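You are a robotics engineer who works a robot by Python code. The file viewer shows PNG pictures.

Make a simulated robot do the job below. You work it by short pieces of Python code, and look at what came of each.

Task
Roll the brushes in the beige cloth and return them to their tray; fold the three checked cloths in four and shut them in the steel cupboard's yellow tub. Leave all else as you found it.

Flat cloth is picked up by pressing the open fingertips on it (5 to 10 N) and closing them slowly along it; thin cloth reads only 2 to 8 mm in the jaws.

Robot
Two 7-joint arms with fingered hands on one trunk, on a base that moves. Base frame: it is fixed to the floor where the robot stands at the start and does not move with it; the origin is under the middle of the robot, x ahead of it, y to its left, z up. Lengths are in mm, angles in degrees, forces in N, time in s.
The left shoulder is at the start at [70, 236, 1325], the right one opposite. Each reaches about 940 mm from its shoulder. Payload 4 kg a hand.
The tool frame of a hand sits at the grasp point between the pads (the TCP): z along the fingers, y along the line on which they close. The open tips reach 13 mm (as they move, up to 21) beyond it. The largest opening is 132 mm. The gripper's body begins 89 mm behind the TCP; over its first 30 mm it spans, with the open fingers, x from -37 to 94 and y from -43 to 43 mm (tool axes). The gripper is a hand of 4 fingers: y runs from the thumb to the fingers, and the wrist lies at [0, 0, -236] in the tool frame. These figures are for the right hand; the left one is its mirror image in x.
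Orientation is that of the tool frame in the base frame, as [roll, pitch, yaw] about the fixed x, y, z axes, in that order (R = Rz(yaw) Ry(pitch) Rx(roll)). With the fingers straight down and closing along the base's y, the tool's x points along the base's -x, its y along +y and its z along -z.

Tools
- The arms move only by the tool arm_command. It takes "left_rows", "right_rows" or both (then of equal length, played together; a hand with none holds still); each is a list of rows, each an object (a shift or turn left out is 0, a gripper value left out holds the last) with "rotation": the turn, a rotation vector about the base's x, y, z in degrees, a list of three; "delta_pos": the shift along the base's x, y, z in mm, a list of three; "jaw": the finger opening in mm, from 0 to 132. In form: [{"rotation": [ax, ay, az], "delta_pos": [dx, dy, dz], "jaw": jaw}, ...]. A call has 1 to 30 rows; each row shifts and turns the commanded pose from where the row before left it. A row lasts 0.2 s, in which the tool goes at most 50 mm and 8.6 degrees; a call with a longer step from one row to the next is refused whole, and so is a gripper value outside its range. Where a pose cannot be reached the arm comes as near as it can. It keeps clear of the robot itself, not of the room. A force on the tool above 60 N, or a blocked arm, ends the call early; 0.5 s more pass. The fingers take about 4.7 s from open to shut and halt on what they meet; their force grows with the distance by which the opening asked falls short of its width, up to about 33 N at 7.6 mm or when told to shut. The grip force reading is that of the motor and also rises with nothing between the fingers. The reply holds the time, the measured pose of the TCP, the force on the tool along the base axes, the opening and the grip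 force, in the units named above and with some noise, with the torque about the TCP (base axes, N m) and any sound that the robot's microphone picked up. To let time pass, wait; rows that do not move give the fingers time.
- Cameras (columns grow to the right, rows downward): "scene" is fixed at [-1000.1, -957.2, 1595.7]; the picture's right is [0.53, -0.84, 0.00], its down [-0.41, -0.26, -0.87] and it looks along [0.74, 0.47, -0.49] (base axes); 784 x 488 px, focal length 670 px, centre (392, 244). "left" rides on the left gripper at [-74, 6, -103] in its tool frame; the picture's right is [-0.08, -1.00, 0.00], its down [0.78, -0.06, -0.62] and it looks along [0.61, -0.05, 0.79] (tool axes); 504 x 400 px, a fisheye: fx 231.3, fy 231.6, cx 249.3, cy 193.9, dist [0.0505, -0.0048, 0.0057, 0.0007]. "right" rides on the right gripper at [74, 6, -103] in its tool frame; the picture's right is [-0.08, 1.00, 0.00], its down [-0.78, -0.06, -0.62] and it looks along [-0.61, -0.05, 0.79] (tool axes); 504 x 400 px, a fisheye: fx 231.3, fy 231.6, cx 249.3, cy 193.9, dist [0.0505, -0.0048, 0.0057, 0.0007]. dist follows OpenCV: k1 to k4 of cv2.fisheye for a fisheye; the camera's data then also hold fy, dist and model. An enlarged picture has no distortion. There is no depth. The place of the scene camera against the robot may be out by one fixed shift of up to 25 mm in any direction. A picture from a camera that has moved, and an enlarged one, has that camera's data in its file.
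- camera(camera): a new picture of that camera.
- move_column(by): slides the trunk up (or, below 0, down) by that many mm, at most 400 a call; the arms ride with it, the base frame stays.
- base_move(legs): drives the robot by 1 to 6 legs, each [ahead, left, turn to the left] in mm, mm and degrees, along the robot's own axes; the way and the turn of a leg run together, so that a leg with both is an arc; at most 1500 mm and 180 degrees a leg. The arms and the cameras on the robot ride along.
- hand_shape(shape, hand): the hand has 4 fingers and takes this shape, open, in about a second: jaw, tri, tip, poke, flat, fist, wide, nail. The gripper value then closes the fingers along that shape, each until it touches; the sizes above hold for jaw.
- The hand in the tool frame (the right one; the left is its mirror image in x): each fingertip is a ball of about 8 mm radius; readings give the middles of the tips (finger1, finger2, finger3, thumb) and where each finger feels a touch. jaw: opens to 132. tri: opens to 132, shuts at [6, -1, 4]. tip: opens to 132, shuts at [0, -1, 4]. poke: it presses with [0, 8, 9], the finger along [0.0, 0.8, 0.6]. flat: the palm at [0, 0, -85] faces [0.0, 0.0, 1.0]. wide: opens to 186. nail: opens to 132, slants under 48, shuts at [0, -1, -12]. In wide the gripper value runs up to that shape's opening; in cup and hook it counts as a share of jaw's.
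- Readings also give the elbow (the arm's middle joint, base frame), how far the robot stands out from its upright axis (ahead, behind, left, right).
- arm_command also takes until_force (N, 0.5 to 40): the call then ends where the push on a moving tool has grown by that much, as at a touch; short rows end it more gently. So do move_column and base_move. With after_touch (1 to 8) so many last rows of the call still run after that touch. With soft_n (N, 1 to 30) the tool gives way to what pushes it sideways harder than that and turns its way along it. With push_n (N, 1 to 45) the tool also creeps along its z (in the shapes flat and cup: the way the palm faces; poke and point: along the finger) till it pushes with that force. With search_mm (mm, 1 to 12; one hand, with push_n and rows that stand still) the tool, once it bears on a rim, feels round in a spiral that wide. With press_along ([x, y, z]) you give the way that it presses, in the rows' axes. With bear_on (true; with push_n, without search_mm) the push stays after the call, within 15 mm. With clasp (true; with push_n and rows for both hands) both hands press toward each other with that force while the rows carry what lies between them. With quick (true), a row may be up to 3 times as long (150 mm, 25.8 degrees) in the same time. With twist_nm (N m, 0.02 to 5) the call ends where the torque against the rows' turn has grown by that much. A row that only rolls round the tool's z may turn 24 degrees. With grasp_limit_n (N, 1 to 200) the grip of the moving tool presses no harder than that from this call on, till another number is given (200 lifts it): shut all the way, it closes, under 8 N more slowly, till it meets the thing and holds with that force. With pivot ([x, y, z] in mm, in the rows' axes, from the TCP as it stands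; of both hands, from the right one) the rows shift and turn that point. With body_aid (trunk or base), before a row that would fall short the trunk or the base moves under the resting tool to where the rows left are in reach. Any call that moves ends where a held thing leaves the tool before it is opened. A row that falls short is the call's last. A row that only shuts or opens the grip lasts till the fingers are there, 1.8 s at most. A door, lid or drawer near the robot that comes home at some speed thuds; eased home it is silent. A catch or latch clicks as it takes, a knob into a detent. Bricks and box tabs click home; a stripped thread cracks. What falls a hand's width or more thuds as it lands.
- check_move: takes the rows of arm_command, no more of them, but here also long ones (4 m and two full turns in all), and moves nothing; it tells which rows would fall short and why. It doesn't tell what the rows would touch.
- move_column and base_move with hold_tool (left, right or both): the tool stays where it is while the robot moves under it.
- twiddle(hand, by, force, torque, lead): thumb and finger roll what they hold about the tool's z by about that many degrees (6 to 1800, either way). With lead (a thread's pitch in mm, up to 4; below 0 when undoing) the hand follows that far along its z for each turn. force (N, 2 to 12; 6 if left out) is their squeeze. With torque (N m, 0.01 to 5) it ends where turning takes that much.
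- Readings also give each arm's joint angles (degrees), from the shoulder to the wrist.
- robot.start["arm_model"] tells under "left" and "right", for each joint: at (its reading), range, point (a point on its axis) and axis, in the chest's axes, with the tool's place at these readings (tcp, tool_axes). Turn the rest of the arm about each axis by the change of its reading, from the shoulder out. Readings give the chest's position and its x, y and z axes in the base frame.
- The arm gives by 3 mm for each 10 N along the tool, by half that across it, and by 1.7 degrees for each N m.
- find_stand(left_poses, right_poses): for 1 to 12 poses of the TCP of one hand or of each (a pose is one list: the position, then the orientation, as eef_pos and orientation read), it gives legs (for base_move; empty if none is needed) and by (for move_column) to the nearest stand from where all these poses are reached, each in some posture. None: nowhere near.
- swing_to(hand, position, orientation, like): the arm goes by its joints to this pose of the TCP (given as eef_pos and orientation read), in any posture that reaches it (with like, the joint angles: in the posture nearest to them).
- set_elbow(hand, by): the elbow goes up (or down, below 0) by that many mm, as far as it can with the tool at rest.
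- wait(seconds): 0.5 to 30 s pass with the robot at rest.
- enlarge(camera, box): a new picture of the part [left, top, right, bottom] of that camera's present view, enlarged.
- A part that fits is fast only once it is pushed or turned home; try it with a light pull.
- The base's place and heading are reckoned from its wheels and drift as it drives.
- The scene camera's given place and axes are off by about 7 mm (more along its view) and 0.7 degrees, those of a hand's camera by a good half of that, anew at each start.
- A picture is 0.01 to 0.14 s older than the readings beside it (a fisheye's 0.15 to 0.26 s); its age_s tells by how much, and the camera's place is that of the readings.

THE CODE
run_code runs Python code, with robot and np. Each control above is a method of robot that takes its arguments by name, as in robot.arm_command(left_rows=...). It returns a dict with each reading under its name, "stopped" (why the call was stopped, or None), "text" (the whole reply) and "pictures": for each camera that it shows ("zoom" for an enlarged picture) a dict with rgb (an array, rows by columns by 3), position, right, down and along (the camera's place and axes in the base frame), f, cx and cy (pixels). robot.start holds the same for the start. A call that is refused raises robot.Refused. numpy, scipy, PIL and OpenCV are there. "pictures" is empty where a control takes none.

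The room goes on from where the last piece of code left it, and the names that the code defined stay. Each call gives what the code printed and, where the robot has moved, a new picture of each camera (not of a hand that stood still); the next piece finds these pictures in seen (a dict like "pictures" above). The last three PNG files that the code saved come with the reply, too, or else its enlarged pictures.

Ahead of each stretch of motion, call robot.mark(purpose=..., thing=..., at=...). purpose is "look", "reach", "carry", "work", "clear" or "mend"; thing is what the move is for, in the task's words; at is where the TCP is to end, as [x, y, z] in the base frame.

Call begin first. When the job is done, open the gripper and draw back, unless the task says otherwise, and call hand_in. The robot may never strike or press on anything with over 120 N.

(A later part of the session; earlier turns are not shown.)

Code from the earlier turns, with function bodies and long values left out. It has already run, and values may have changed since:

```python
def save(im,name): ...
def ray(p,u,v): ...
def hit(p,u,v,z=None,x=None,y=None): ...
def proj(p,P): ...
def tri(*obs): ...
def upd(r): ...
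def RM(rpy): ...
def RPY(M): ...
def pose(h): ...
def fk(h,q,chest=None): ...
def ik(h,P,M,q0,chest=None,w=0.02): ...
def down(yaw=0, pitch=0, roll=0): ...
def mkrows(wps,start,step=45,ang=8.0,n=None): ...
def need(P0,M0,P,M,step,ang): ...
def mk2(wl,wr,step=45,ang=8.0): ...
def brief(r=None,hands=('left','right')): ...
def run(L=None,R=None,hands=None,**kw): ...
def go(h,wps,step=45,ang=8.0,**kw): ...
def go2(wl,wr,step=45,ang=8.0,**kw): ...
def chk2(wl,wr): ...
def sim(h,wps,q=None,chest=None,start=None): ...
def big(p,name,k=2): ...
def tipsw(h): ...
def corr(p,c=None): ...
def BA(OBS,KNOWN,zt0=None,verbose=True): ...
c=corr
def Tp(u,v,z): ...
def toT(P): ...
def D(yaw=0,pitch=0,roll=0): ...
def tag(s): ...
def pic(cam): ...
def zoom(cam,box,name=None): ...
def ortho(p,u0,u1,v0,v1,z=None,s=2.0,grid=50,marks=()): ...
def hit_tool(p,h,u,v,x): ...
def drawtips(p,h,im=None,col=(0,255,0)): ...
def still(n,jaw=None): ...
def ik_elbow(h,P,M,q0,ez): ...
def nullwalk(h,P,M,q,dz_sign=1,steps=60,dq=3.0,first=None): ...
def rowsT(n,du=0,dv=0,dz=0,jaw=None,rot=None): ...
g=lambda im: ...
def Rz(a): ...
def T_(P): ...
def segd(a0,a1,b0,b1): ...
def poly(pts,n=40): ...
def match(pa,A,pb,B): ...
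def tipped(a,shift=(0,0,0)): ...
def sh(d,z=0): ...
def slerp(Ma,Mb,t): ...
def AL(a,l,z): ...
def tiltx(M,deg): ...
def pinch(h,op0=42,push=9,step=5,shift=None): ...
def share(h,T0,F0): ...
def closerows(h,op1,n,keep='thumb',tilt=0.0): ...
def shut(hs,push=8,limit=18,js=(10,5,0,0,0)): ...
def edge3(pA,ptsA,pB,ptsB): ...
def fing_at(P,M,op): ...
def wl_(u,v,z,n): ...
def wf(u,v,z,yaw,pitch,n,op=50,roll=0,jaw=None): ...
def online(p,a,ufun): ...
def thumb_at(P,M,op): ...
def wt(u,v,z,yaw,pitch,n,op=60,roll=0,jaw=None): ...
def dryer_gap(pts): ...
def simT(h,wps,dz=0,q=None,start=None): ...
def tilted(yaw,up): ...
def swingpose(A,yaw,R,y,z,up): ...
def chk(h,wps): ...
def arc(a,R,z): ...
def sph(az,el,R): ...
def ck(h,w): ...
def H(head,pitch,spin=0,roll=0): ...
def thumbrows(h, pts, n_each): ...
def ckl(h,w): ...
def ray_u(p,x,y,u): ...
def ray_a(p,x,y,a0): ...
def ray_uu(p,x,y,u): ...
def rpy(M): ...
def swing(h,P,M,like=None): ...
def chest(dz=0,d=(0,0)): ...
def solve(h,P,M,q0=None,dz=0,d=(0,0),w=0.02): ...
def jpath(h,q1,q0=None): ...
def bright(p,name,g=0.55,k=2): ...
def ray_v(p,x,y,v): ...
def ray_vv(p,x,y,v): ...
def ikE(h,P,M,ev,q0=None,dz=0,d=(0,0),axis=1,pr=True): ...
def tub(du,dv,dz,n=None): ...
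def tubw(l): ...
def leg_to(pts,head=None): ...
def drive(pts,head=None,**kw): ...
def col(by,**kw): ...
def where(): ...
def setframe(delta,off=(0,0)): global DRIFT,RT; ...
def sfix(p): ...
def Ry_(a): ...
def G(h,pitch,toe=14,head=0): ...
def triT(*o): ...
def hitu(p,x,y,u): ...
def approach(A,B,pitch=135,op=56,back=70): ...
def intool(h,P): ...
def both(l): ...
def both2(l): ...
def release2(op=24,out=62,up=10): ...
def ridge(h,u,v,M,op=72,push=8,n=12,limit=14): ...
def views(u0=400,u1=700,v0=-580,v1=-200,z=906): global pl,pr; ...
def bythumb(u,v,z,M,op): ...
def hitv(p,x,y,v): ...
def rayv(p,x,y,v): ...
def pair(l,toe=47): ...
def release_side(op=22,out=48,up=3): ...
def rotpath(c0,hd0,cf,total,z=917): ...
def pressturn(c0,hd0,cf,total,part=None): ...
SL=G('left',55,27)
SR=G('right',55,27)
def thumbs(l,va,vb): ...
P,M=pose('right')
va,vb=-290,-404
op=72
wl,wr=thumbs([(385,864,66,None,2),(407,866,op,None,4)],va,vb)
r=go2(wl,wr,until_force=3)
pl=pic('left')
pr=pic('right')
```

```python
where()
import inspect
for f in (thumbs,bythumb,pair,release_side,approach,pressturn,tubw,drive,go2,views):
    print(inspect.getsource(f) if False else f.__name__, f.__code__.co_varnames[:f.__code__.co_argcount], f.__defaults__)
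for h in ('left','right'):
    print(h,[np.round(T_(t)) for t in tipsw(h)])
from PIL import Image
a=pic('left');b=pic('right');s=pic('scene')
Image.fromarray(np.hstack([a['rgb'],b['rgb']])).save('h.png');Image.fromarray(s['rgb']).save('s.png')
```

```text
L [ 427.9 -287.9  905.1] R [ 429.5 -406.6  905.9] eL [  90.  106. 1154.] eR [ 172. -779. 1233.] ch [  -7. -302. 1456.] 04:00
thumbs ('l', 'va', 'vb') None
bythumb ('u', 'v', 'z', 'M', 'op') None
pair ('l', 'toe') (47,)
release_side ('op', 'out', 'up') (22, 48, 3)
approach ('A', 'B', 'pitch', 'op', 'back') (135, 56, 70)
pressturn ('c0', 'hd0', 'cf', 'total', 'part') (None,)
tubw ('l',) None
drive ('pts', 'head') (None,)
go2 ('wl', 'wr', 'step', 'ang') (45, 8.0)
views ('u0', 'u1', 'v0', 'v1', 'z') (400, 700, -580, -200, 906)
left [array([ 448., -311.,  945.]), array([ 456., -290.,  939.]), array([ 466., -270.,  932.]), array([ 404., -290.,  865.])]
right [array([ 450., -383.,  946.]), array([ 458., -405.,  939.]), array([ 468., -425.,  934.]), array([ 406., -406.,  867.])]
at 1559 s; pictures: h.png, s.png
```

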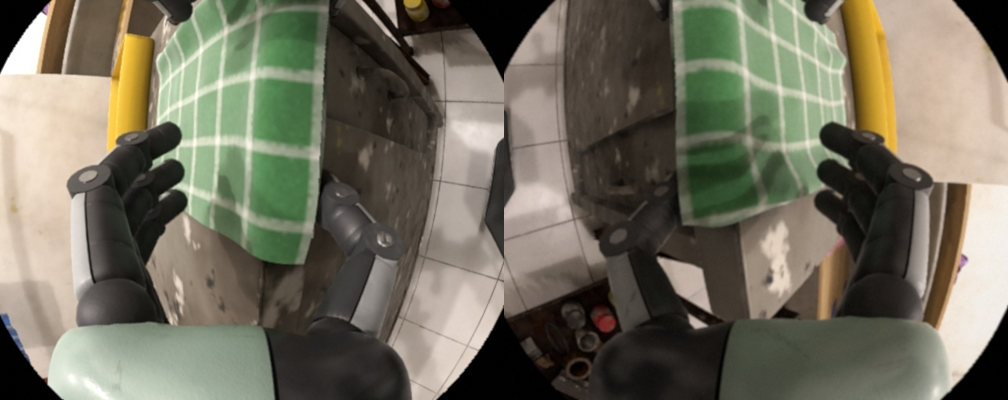

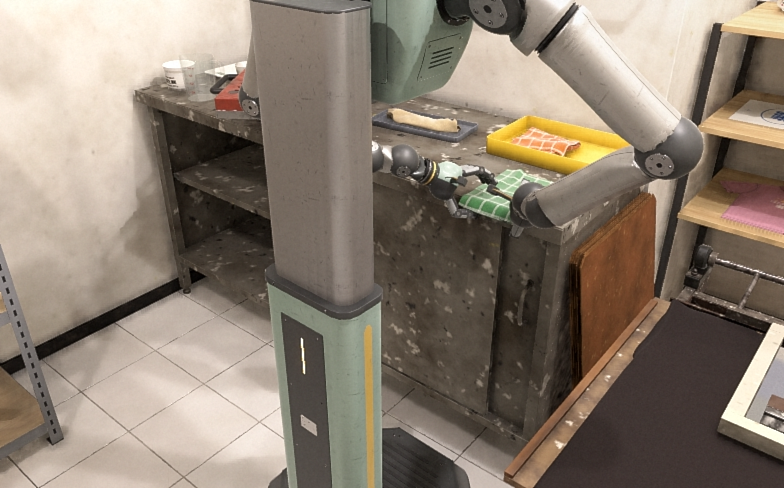

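```python
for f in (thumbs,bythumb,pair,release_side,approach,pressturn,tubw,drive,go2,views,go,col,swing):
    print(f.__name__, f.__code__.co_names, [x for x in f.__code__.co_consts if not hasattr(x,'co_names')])
print(va,vb)
import dis
dis.dis(thumbs)
```

```text
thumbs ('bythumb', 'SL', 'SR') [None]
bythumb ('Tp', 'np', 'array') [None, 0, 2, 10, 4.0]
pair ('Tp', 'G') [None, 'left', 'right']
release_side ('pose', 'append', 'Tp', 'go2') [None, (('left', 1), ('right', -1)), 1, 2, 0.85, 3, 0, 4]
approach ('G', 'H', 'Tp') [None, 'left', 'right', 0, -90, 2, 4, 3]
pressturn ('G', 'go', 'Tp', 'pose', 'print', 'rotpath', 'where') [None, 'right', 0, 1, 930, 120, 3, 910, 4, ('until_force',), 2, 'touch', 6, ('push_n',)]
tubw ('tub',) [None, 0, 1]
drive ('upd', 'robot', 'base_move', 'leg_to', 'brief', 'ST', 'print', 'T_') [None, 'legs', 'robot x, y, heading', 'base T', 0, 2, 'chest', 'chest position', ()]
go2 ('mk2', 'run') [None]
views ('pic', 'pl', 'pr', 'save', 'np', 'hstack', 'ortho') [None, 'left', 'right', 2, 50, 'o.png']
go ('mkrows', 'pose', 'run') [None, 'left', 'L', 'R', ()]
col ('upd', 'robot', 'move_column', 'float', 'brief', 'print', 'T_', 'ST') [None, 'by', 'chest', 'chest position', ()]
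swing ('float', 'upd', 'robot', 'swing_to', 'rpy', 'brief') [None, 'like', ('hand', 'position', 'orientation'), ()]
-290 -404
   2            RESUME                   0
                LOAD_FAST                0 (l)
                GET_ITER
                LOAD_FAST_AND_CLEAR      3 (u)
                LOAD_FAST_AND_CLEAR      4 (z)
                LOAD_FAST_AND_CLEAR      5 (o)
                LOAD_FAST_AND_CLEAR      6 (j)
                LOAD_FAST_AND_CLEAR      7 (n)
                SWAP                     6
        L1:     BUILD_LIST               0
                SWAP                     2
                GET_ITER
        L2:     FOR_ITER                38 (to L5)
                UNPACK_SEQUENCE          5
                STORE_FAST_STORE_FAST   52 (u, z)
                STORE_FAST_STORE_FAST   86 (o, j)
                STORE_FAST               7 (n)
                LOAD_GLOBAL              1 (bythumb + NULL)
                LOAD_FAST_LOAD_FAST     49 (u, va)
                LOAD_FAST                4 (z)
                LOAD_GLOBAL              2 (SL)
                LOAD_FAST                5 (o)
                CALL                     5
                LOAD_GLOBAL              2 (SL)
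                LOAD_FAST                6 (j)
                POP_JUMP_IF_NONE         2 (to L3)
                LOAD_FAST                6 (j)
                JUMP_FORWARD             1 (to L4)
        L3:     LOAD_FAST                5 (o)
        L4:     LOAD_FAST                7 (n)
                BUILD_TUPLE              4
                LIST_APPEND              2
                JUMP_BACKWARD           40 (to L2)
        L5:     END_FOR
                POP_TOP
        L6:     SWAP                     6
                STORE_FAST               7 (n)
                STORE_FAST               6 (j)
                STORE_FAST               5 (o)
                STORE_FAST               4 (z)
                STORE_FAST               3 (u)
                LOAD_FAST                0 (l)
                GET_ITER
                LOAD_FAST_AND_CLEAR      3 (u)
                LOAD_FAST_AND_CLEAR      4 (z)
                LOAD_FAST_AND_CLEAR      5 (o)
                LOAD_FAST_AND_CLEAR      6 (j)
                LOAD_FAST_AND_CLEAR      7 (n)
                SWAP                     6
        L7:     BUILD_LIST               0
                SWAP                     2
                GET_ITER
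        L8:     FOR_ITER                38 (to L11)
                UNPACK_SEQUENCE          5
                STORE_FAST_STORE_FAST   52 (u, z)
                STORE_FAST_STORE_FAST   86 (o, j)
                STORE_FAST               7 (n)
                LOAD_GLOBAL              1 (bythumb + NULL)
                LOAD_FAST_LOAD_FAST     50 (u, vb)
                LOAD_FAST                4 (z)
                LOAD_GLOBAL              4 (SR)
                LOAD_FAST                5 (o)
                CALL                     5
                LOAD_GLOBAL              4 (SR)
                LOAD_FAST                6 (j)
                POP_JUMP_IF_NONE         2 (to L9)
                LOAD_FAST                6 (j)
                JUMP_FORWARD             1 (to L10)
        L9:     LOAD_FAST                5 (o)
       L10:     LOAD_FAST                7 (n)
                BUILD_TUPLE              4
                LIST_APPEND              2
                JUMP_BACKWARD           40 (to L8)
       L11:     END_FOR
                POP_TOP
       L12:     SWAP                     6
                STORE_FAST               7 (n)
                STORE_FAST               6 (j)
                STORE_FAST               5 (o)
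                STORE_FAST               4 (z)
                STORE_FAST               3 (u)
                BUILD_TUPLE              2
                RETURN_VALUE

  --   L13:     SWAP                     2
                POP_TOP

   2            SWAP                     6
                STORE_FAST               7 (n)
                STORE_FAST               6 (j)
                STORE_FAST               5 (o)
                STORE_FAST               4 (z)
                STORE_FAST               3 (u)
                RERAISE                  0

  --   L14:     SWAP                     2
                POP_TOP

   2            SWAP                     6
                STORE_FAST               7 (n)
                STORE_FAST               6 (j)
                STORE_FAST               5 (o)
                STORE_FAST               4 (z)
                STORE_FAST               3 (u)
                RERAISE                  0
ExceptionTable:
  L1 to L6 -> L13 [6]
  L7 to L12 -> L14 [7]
at 1559 s; pictures: none, as the robot has not moved
```

```python
wl,wr=thumbs([(402,885,70,None,2),(402,906,64,None,2),(409,919,58,None,2),(430,921,54,None,3)],va,vb)
r=chk2(wl,wr);print('short' in r['text'])
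robot.mark(purpose='reach',thing='green checked cloth',at=[float(x) for x in wl[-1][0]])
r=go2(wl,wr)
where()
for h in ('left','right'):
    print(h,[np.round(T_(t)) for t in tipsw(h)])
a=zoom('left',[130,60,400,330],'a.png');b=zoom('right',[104,40,374,310],'b.png')
```

```text
every row is in reach
left fingertips at the last pose, as now bent (base frame): [[443.0, -347.0, 993.0], [453.0, -327.0, 987.0], [463.0, -308.0, 981.0], [401.0, -323.0, 914.0]]
right fingertips at the last pose, as now bent (base frame): [[436.0, -419.0, 993.0], [443.0, -440.0, 987.0], [449.0, -461.0, 981.0], [390.0, -436.0, 914.0]]
False
l p [425.0, -322.8, 953.3] o [121.8, 15.2, 62.7] F [-0.1, 0.1, 0.0] op 54.5 g 0.0 q [5, 36, -66, 110, 23, -30, 43]
r p [415.0, -439.8, 952.9] o [122.1, -15.2, 108.1] F [0.2, -0.1, -0.1] op 53.5 g 0.0 q [31, 53, -99, 113, 34, -26, 63]
  > left joints allow a turn about the tool's z of: [250.0, -160.0]
  > right joints allow a turn about the tool's z of: [120.0, -250.0]
  > stops so far: 4, the hardest at 64 N
L [ 449.5 -287.7  953.3] R [ 448.9 -405.1  952.9] eL [ 101.  118. 1162.] eR [ 176. -796. 1254.] ch [  -6. -302. 1456.] 04:01
left [array([ 465., -310.,  985.]), array([ 473., -290.,  979.]), array([ 482., -269.,  973.]), array([ 432., -289.,  921.])]
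right [array([ 464., -382.,  986.]), array([ 473., -403.,  979.]), array([ 481., -423.,  973.]), array([ 430., -404.,  922.])]
at 1562 s; pictures: scene, right, left, a.png, b.png
```

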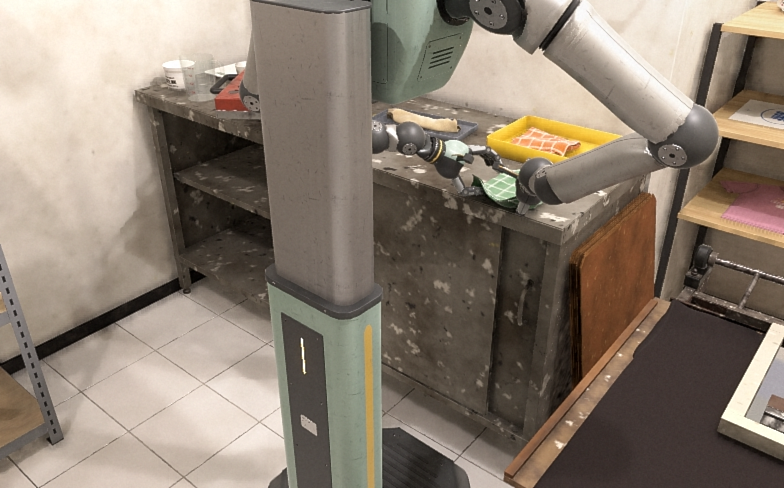

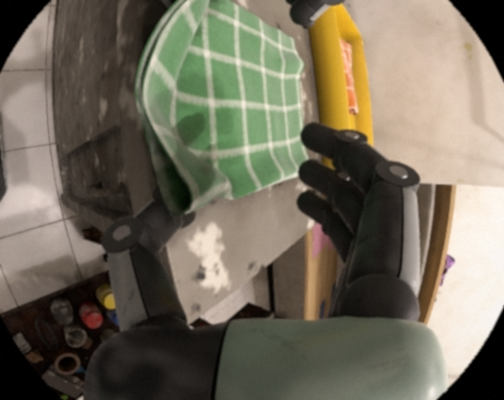

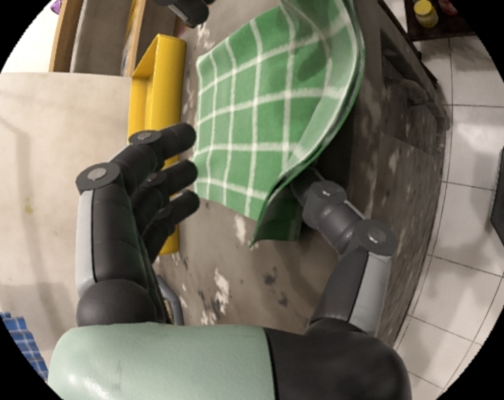

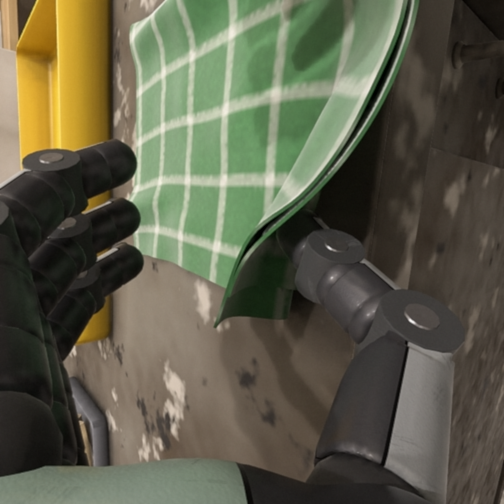

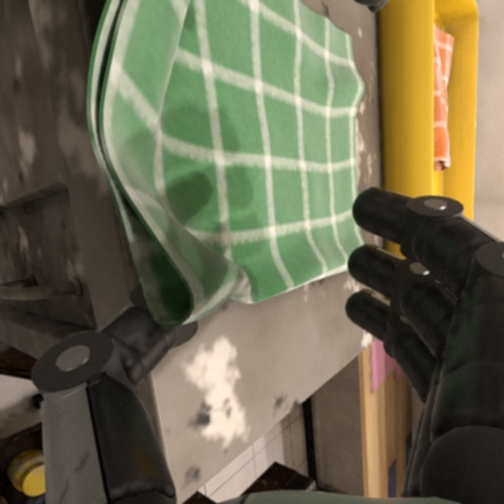

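```python
z=zoom('scene',[435,140,555,220],'z.png')
pl=pic('left');pr=pic('right')
for nm,p,pts in (('L',a,[(218,325),(260,235),(350,130),(288,318),(285,245)]),('R',b,[(190,322),(120,210),(95,110),(250,300),(185,330)])):
    for x,y in pts:
        print(nm,(x,y),[np.round(hit(c(p),x,y,z=zz)) for zz in (908,930,950)])
```

```text
L (218, 325) [array([ 478., -260.,  908.]), array([ 450., -274.,  930.]), array([ 424., -286.,  950.])]
L (260, 235) [array([ 445., -318.,  908.]), array([ 423., -321.,  930.]), array([ 403., -323.,  950.])]
L (350, 130) [array([ 399., -362.,  908.]), array([ 386., -357.,  930.]), array([ 373., -352.,  950.])]
L (288, 318) [array([ 424., -280.,  908.]), array([ 406., -290.,  930.]), array([ 390., -299.,  950.])]
L (285, 245) [array([ 429., -315.,  908.]), array([ 410., -318.,  930.]), array([ 392., -321.,  950.])]
R (190, 322) [array([ 402., -459.,  908.]), array([ 387., -451.,  930.]), array([ 372., -444.,  950.])]
R (120, 210) [array([ 382., -408.,  908.]), array([ 370., -409.,  930.]), array([ 359., -410.,  950.])]
R (95, 110) [array([ 381., -374.,  908.]), array([ 369., -381.,  930.]), array([ 358., -388.,  950.])]
R (250, 300) [array([ 444., -461.,  908.]), array([ 420., -452.,  930.]), array([ 399., -445.,  950.])]
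R (185, 330) [array([ 399., -462.,  908.]), array([ 384., -453.,  930.]), array([ 370., -445.,  950.])]
at 1562 s; pictures: z.png
```

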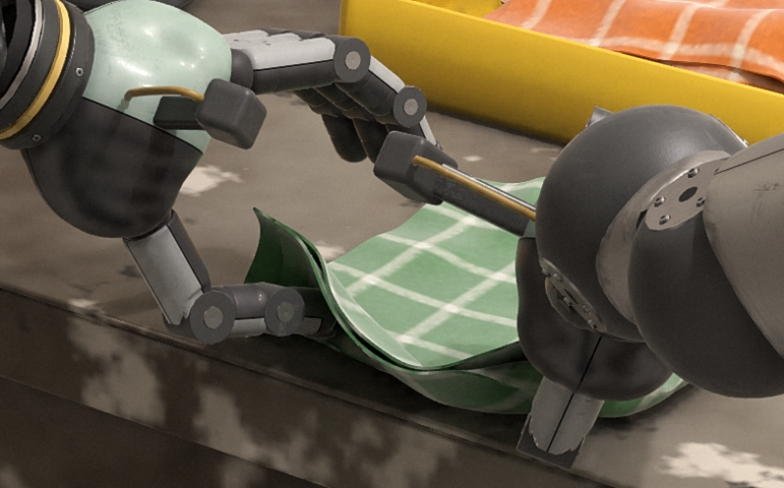

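```python
a2=zoom('left',[230,0,400,110],'a.png');b2=zoom('right',[110,130,260,270],'b.png');z=zoom('scene',[490,165,560,220],'z.png')
```

```text
at 1562 s; pictures: a.png, b.png, z.png
```

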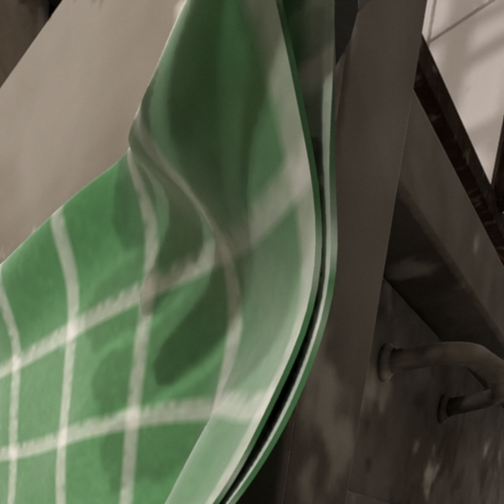

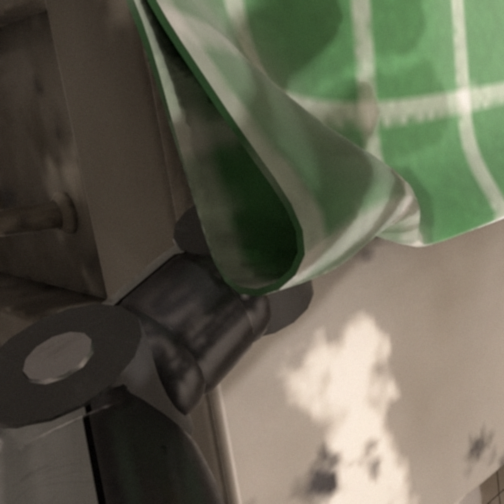

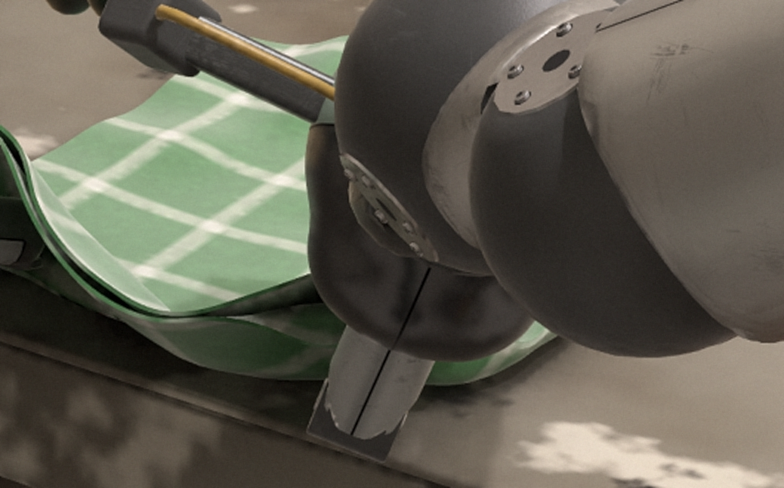

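```python
wl,wr=thumbs([(430,921,40,None,3),(430,921,24,None,3),(430,921,10,None,3),(430,921,2,0,3),(430,921,2,0,4)],va,vb)
robot.mark(purpose='reach',thing='green checked cloth',at=[float(x) for x in wl[-1][0]])
r=run(*[None]*0,**{}) if False else None
import dis
print(go2.__code__.co_flags&8)
r=go2(wl,wr,grasp_limit_n=13)
where()
a=zoom('left',[130,60,400,330],'a.png');b=zoom('right',[104,40,374,310],'b.png');z=zoom('scene',[435,140,555,220],'z.png')
```

```text
8
l p [408.3, -322.1, 932.2] o [121.8, 15.2, 62.7] F [0.1, -0.9, -0.2] op 0.0 g 12.7 q [3, 36, -67, 108, 26, -26, 42]
r p [398.4, -439.1, 931.8] o [121.7, -15.0, 107.9] F [0.2, 0.3, 0.1] op 0.0 g 13.5 q [29, 51, -101, 110, 38, -24, 61]
  > left joints allow a turn about the tool's z of: [250.0, -170.0]
  > right joints allow a turn about the tool's z of: [120.0, -250.0]
  > stops so far: 4, the hardest at 64 N
L [ 432.8 -288.3  932.2] R [ 432.3 -405.7  931.8] eL [  89.  113. 1159.] eR [ 171. -789. 1243.] ch [  -7. -302. 1457.] 04:02
at 1566 s; pictures: scene, right, left, a.png, b.png, z.png
```

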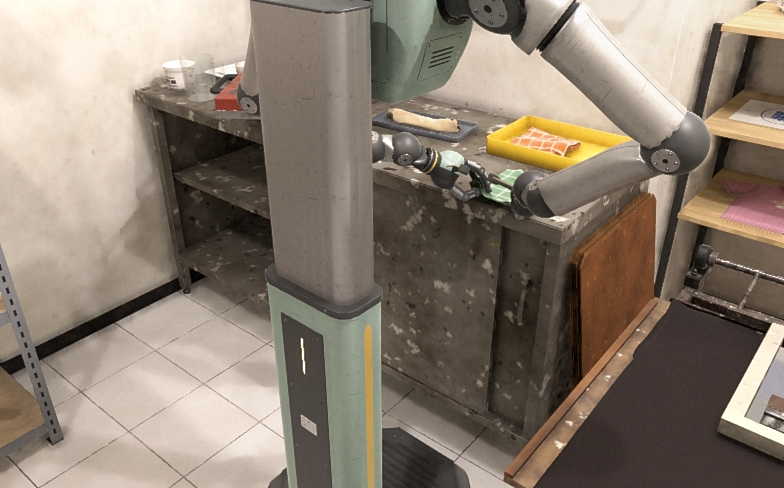

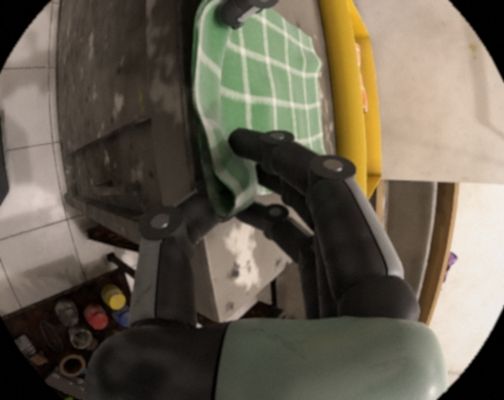

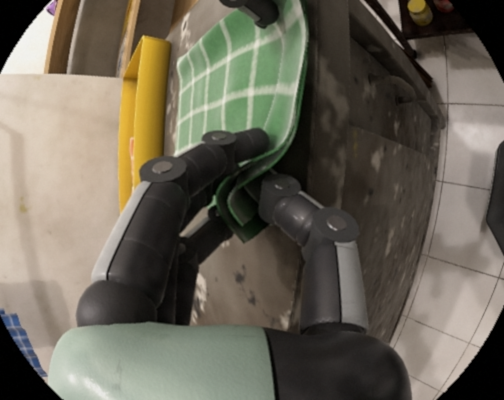

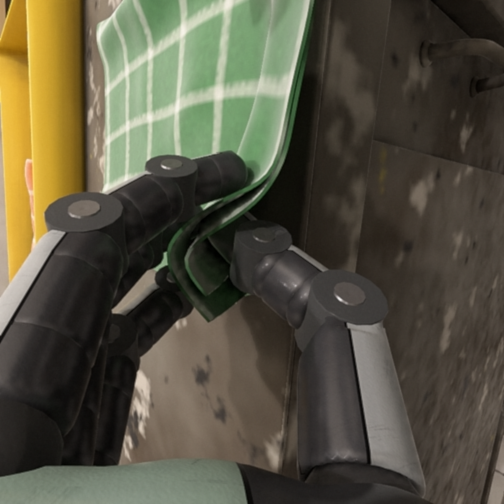

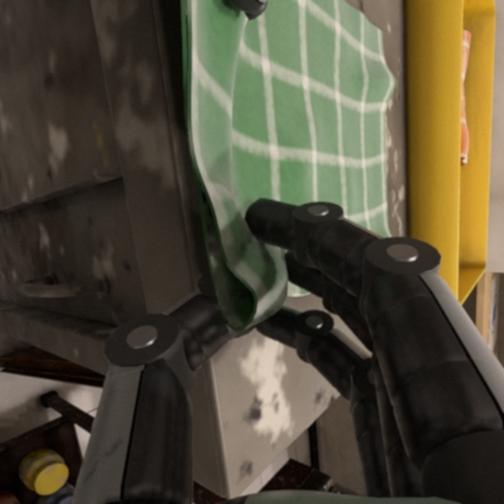

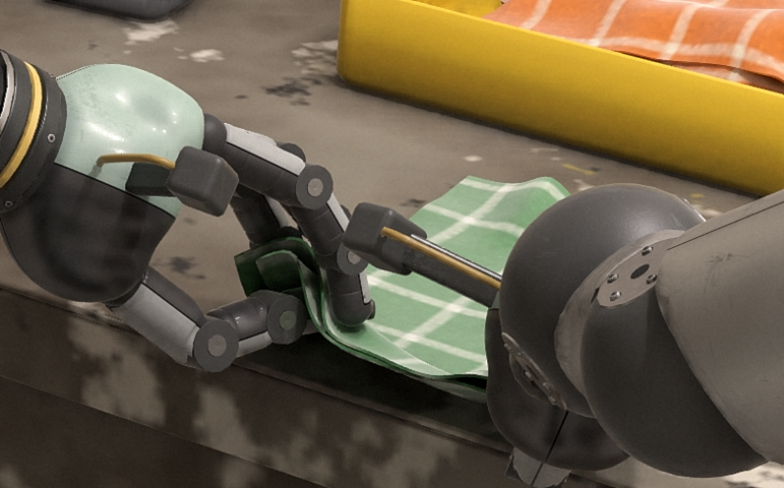

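```python
wl,wr=pair([(450,-288,-406,985,53,27,0,2),(495,-287.5,-406.5,1060,50,27,0,3),(555,-287.5,-406.5,1130,47,27,0,3),(610,-287.5,-406.5,1195,44,27,0,3)])
r=chk2(wl,wr);assert 'short' not in r['text']
robot.mark(purpose='carry',thing='green checked cloth',at=[float(x) for x in wl[-1][0]])
r=go2(wl,wr)
where()
z=zoom('scene',[440,40,680,200],'z.png')
```

```text
every row is in reach
left fingertips at the last pose, as now bent (base frame): [[575.0, -357.0, 1197.0], [597.0, -340.0, 1197.0], [591.0, -316.0, 1182.0], [582.0, -337.0, 1187.0]]
right fingertips at the last pose, as now bent (base frame): [[569.0, -431.0, 1197.0], [586.0, -451.0, 1196.0], [578.0, -474.0, 1182.0], [572.0, -452.0, 1186.0]]
l p [585.0, -335.6, 1195.2] o [132.7, 18.9, 66.0] F [0.0, -1.3, -0.3] op 0.0 g 12.8 q [43, 26, -38, 112, -68, -48, 114]
r p [574.8, -454.5, 1196.1] o [132.7, -18.9, 104.8] F [0.3, 1.3, -0.2] op 0.0 g 13.5 q [73, 55, -79, 118, -41, -26, 124]
  > left joints allow a turn about the tool's z of: [310.0, -70.0]
  > right joints allow a turn about the tool's z of: [50.0, -310.0]
  > stops so far: 4, the hardest at 64 N
L [ 610.  -287.6 1195.2] R [ 609.4 -406.9 1196.1] eL [ 297.   72. 1240.] eR [ 277. -802. 1395.] ch [  -4. -302. 1457.] 04:03
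at 1569 s; pictures: scene, right, left, z.png
```

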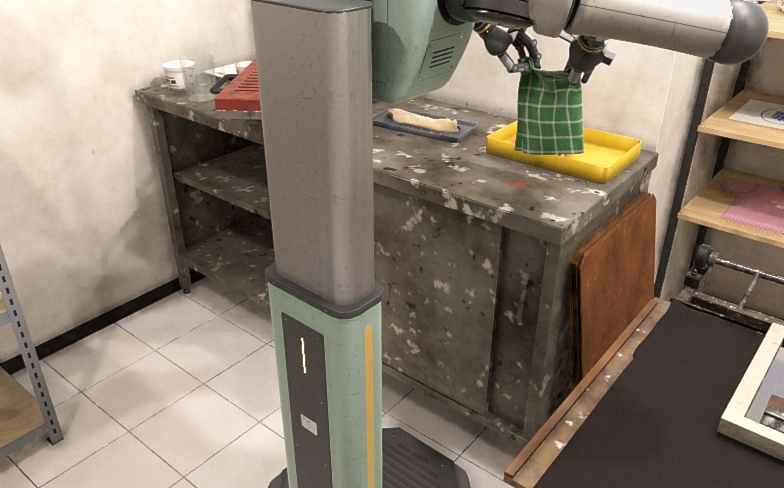

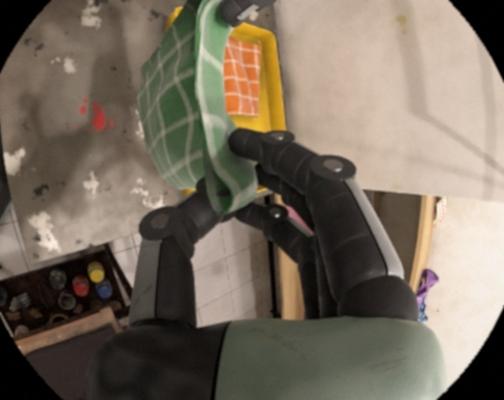

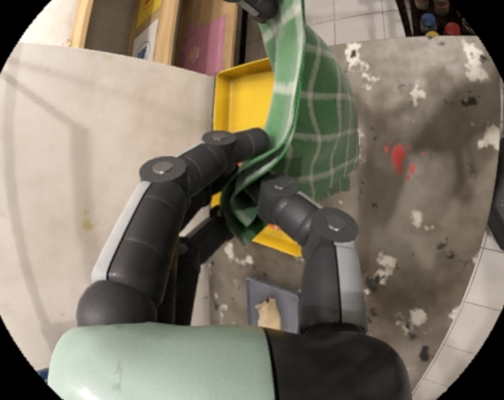

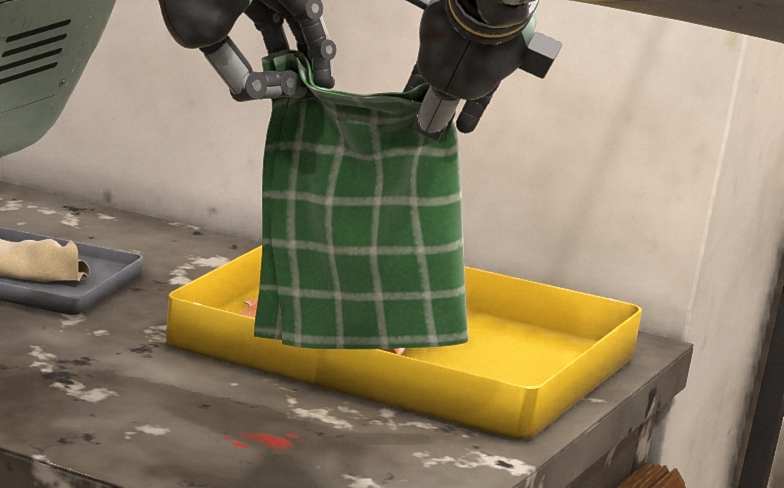

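```python
pl=pic('left');pr=pic('right')
zs=sfix(z)
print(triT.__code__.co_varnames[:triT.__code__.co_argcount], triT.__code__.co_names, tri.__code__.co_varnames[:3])
for u in (590,610,630):
    print(u,np.round(hitu(zs,255,337,u)),np.round(hitu(zs,467,343,u)),np.round(hitu(pl,350,190,u)))
robot.mark(purpose='carry',thing='green checked cloth',at=[float(x) for x in Tp(693,-308,1195)])
drive([(72,-322)])
where()
```

```text
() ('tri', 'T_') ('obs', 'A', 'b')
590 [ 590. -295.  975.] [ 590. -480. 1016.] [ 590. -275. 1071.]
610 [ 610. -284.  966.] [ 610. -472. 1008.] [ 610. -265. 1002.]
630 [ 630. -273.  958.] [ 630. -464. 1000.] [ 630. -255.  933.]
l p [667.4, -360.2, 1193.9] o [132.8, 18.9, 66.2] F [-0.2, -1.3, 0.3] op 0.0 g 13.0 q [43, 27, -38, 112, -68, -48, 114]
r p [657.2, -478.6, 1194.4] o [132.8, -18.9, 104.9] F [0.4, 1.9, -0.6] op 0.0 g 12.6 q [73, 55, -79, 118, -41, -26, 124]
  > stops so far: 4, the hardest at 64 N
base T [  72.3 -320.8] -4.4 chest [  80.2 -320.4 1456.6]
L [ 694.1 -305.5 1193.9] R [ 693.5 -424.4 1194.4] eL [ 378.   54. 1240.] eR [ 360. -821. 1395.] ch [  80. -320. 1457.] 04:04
at 1572 s; pictures: scene, right, left
```

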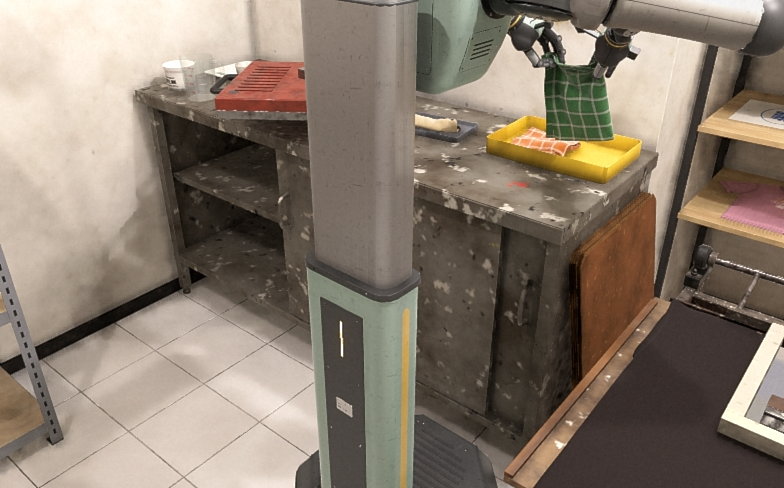

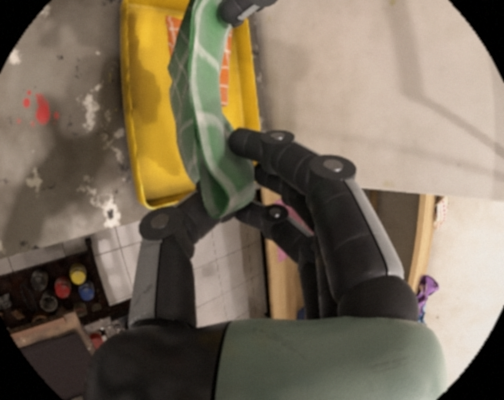

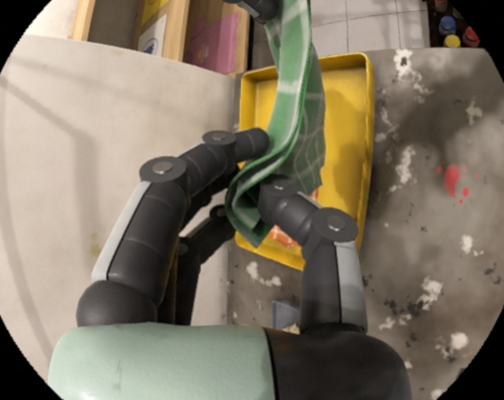

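```python
z=zoom('scene',[470,40,680,200],'z.png');zs=sfix(z)
pl=pic('left');pr=pic('right')
Image.fromarray(np.hstack([pl['rgb'],pr['rgb']])).resize((1512,600)).save('h.png')
```

```text
at 1575 s; pictures: z.png, h.png
```

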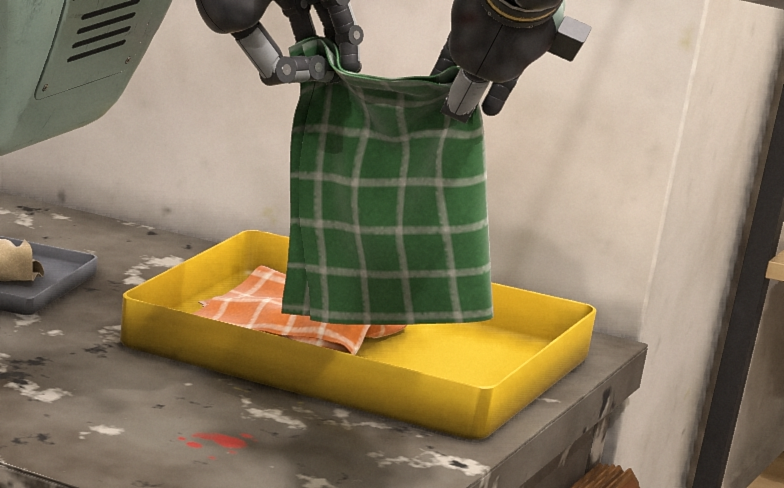

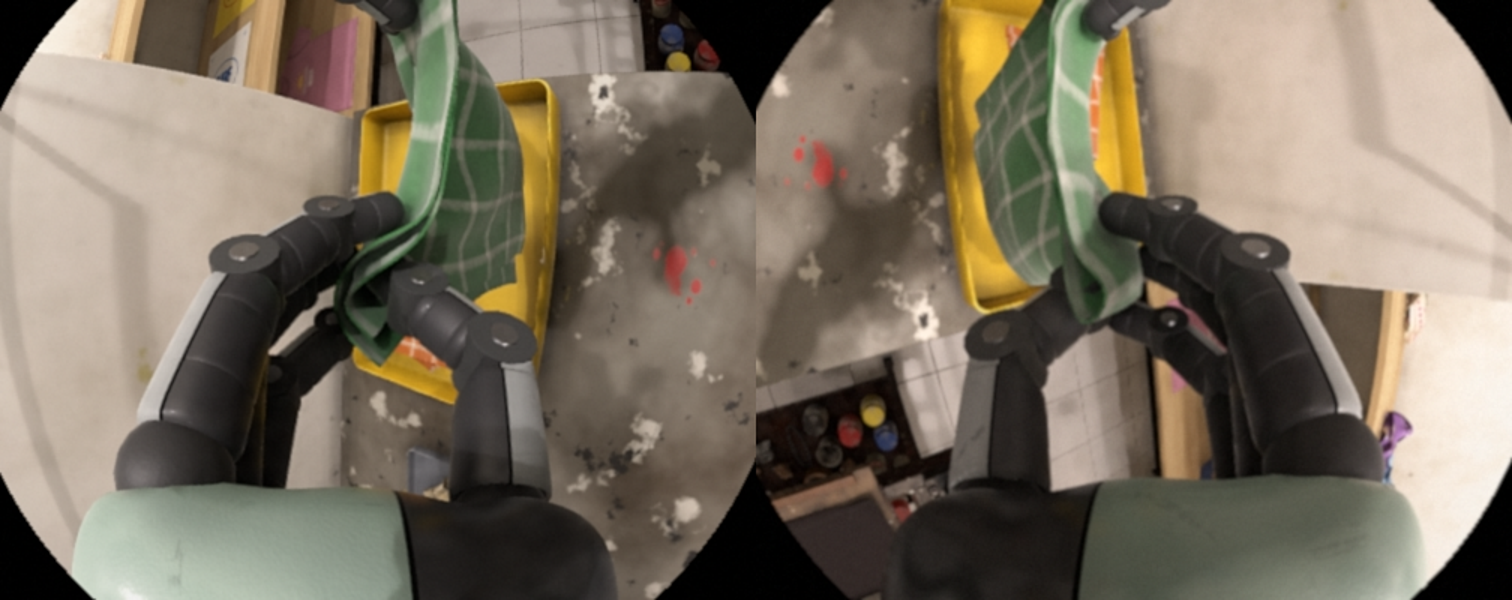

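```python
def tr(obs):
    try: return triT(obs)
    except Exception as e:
        return triT(*obs)
print(tr([(c(zs),283,312),(c(pl),344,188),(c(pr),147,69)]))
print(tr([(c(zs),493,319),(c(pr),189,191)]))
print('rim',[np.round(T_(hit(c(p),x,y,z=950))) for p,x,y in ((pl,367,54),(pl,242,75),(pr,145,207),(zs,490,388),(zs,595,307),(zs,123,295),(zs,247,230))])
print('orange',[np.round(T_(hit(c(zs),x,y,z=918))) for x,y in ((355,353),(405,330),(262,266),(196,312))])
```

```text
(array([ 716.2, -282.9,  961.3]), [13.6, 6.0, 8.0])
(array([ 761.9, -465.1,  980.6]), [5.3, 5.3])
rim [array([ 696., -479.,  950.]), array([ 946., -472.,  950.]), array([ 697., -476.,  950.]), array([ 695., -502.,  950.]), array([ 938., -497.,  950.]), array([ 690., -149.,  950.]), array([ 928., -145.,  950.])]
orange [array([ 771., -346.,  918.]), array([ 853., -356.,  918.]), array([ 926., -167.,  918.]), array([ 770., -182.,  918.])]
at 1575 s; pictures: none, as the robot has not moved
```

```python
vl,vr=-310,-429
wl,wr=pair([(735,vl,vr,1175,44,27,0,3),(758,vl,vr,1140,44,27,0,4),(790,vl,vr,1121,45,27,0,3),(820,vl,vr,1101,46,27,0,3),(850,vl,vr,1073,48,27,0,3),(878,vl,vr,1043,50,27,0,3),(895,vl,vr,1020,52,27,0,3)])
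r=chk2(wl,wr);assert 'short' not in r['text']
robot.mark(purpose='work',thing='green checked cloth',at=[float(x) for x in wl[-1][0]])
r=go2(wl,wr)
where()
z=zoom('scene',[480,70,660,190],'z.png');zs=sfix(z)
pl=pic('left');pr=pic('right')
Image.fromarray(np.hstack([pl['rgb'],pr['rgb']])).resize((1512,600)).save('h.png')
```

```text
every row is in reach
left fingertips at the last pose, as now bent (base frame): [[856.0, -402.0, 1022.0], [877.0, -385.0, 1024.0], [872.0, -361.0, 1007.0], [864.0, -382.0, 1013.0]]
right fingertips at the last pose, as now bent (base frame): [[850.0, -476.0, 1022.0], [867.0, -496.0, 1022.0], [859.0, -519.0, 1007.0], [854.0, -497.0, 1010.0]]
l p [865.3, -380.3, 1020.7] o [124.9, 16.4, 63.3] F [-0.4, -1.7, 0.1] op 0.0 g 12.7 q [49, 10, -50, 49, -21, -15, 62]
r p [855.9, -499.5, 1020.8] o [124.8, -16.2, 107.4] F [0.6, 1.7, -0.4] op 0.0 g 13.0 q [62, 26, -86, 55, -12, -2, 92]
  > left joints allow a turn about the tool's z of: [320.0, -150.0]
  > right joints allow a turn about the tool's z of: [190.0, -310.0]
  > stops so far: 4, the hardest at 64 N
L [ 893.  -309.7 1020.7] R [ 893.2 -429.2 1020.8] eL [ 416.  -45. 1244.] eR [ 431. -680. 1306.] ch [  79. -320. 1456.] 04:06
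at 1580 s; pictures: scene, right, left, z.png, h.png
```

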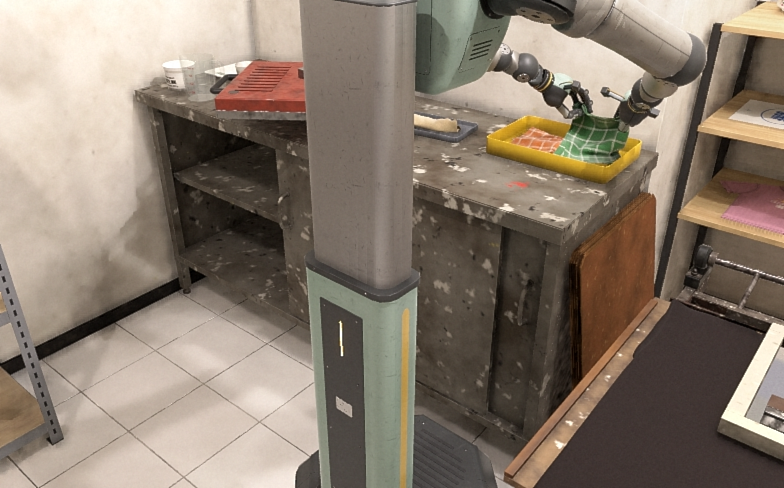

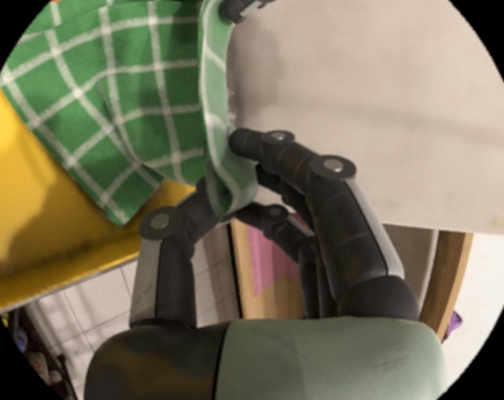

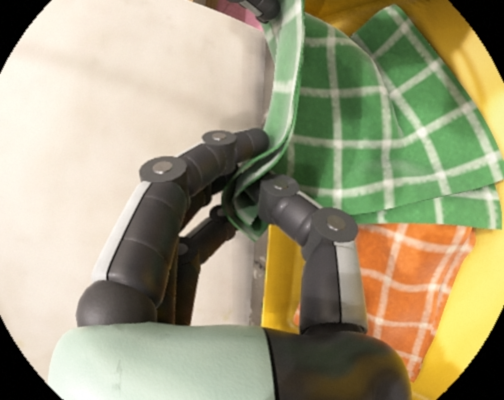

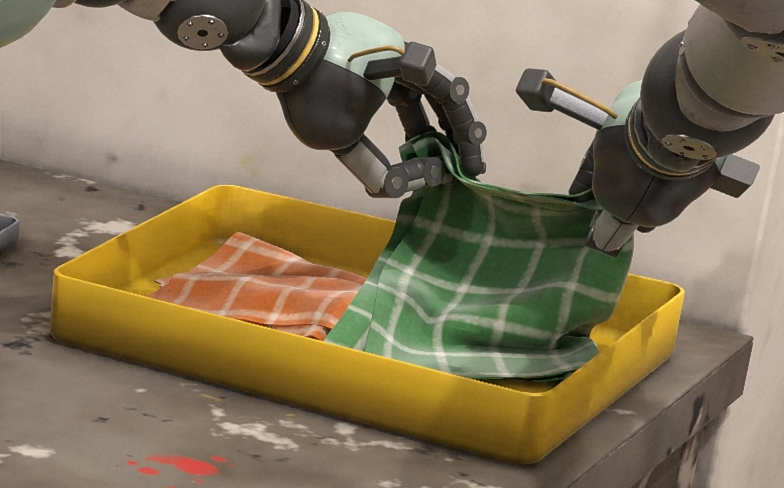

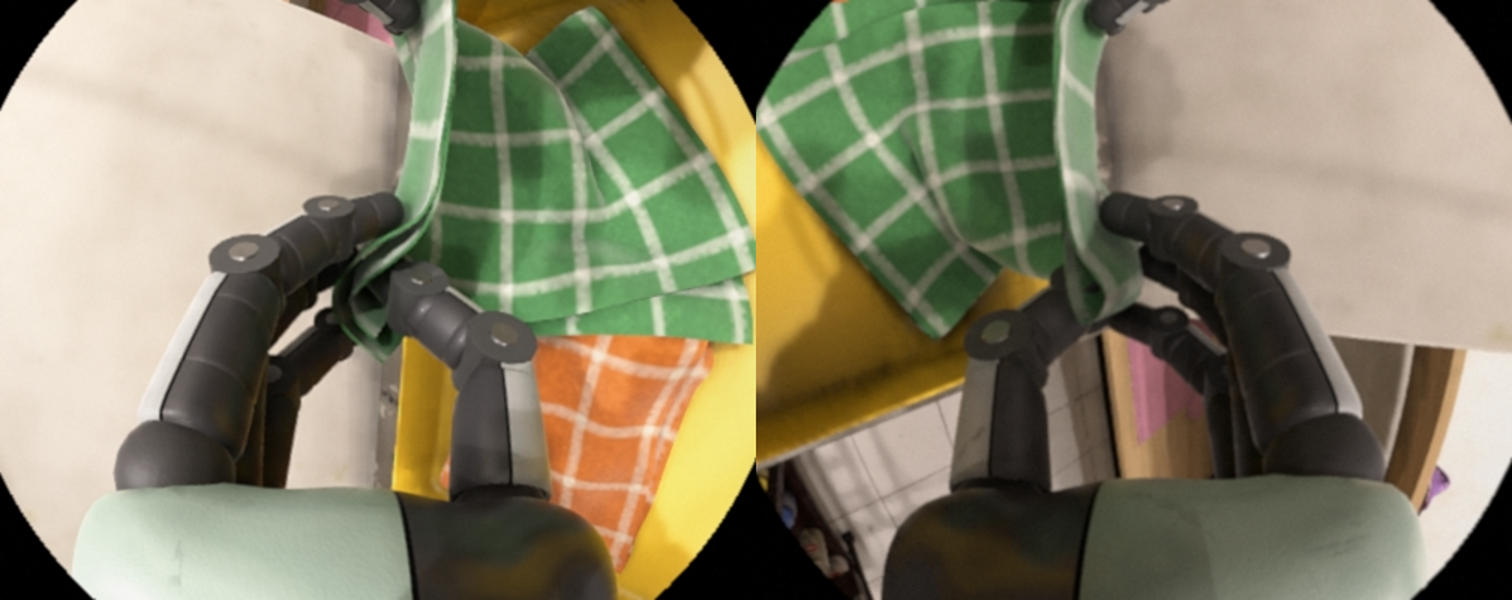

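```python
for nm,p,x,y in (('LL',pl,500,228),('LL2',pl,502,181),('LR',pl,393,6),('LR',pr,122,225),('kink',pr,163,181),('mid',pr,2,80),('orange near',pl,473,228)):
    print(nm,np.round(T_(hit(c(p),x,y,z=914))))
print(tr([(c(pl),393,6),(c(pr),122,225)]))
views(680,960,-500,-200,914)
```

```text
LL [ 759. -299.  914.]
LL2 [ 765. -329.  914.]
LR [ 849. -463.  914.]
LR [ 851. -462.  914.]
kink [ 896. -433.  914.]
mid [ 772. -344.  914.]
orange near [ 778. -294.  914.]
(array([ 848.9, -460.7,  917.9]), [1.3, 1.3])
at 1580 s; pictures: o.png
```

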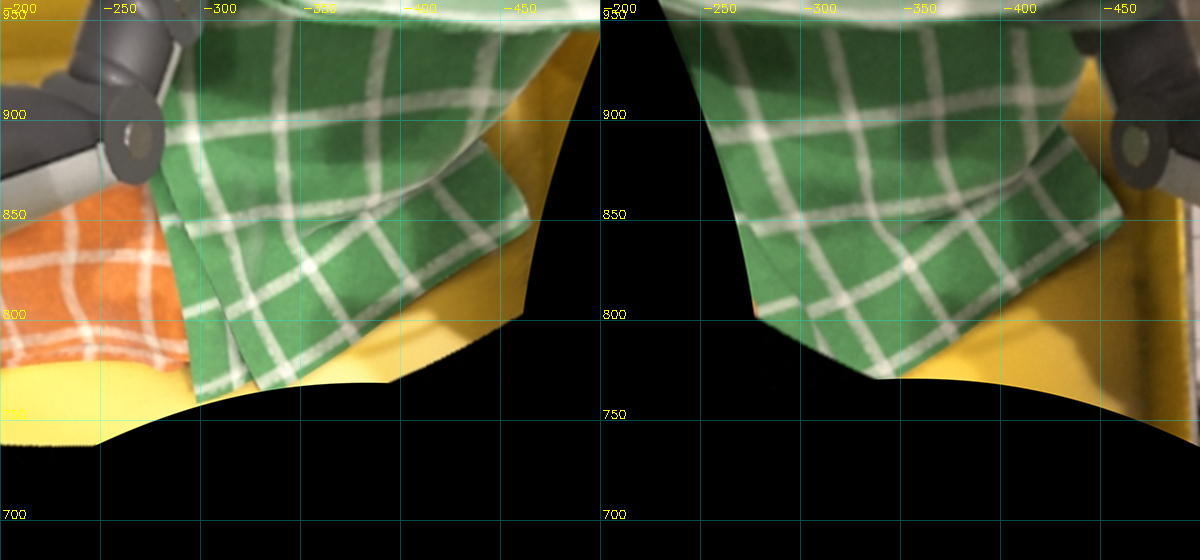

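```python
def pr2(l,toe=27):
    # (ul,vl,zl, ur,vr,zr, pitch, jaw, n)
    return ([(Tp(ul,vl_,zl),G('left',p,toe),j,n) for ul,vl_,zl,ur,vr_,zr,p,j,n in l],[(Tp(ur,vr_,zr),G('right',p,toe),j,n) for ul,vl_,zl,ur,vr_,zr,p,j,n in l])
wl,wr=pr2([(872,-310,1075,872,-429,1075,49,0,2),(825,-310,1135,825,-429,1132,46,0,3),(770,-310,1166,760,-428,1158,43,0,4),(700,-310,1162,680,-426,1146,42,0,8),(700,-310,1162,680,-426,1146,42,0,4)])
r=chk2(wl,wr);assert 'short' not in r['text']
robot.mark(purpose='mend',thing='green checked cloth',at=[float(x) for x in wl[-1][0]])
r=go2(wl,wr)
where()
z=zoom('scene',[470,50,670,190],'z.png');zs=sfix(z)
pl=pic('left');pr=pic('right')
Image.fromarray(np.hstack([pl['rgb'],pr['rgb']])).resize((1512,600)).save('h.png')
```

```text
every row is in reach
left fingertips at the last pose, as now bent (base frame): [[664.0, -387.0, 1164.0], [685.0, -370.0, 1164.0], [678.0, -346.0, 1148.0], [670.0, -367.0, 1155.0]]
right fingertips at the last pose, as now bent (base frame): [[639.0, -455.0, 1149.0], [655.0, -475.0, 1146.0], [645.0, -498.0, 1132.0], [640.0, -475.0, 1136.0]]
l p [673.3, -365.5, 1162.1] o [134.9, 19.6, 67.0] F [-0.3, -1.0, -0.6] op 0.0 g 12.8 q [40, 25, -38, 107, -63, -48, 108]
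r p [644.4, -478.4, 1145.6] o [134.5, -19.5, 104.4] F [0.5, 1.2, -0.2] op 0.0 g 12.9 q [67, 55, -81, 116, -35, -28, 119]
  > left joints allow a turn about the tool's z of: [330.0, -90.0]
  > right joints allow a turn about the tool's z of: [60.0, -310.0]
  > stops so far: 4, the hardest at 64 N
L [ 700.4 -310.3 1162.1] R [ 680.7 -425.2 1145.6] eL [ 370.   45. 1227.] eR [ 353. -820. 1374.] ch [  77. -320. 1457.] 04:07
at 1585 s; pictures: scene, right, left, z.png, h.png
```

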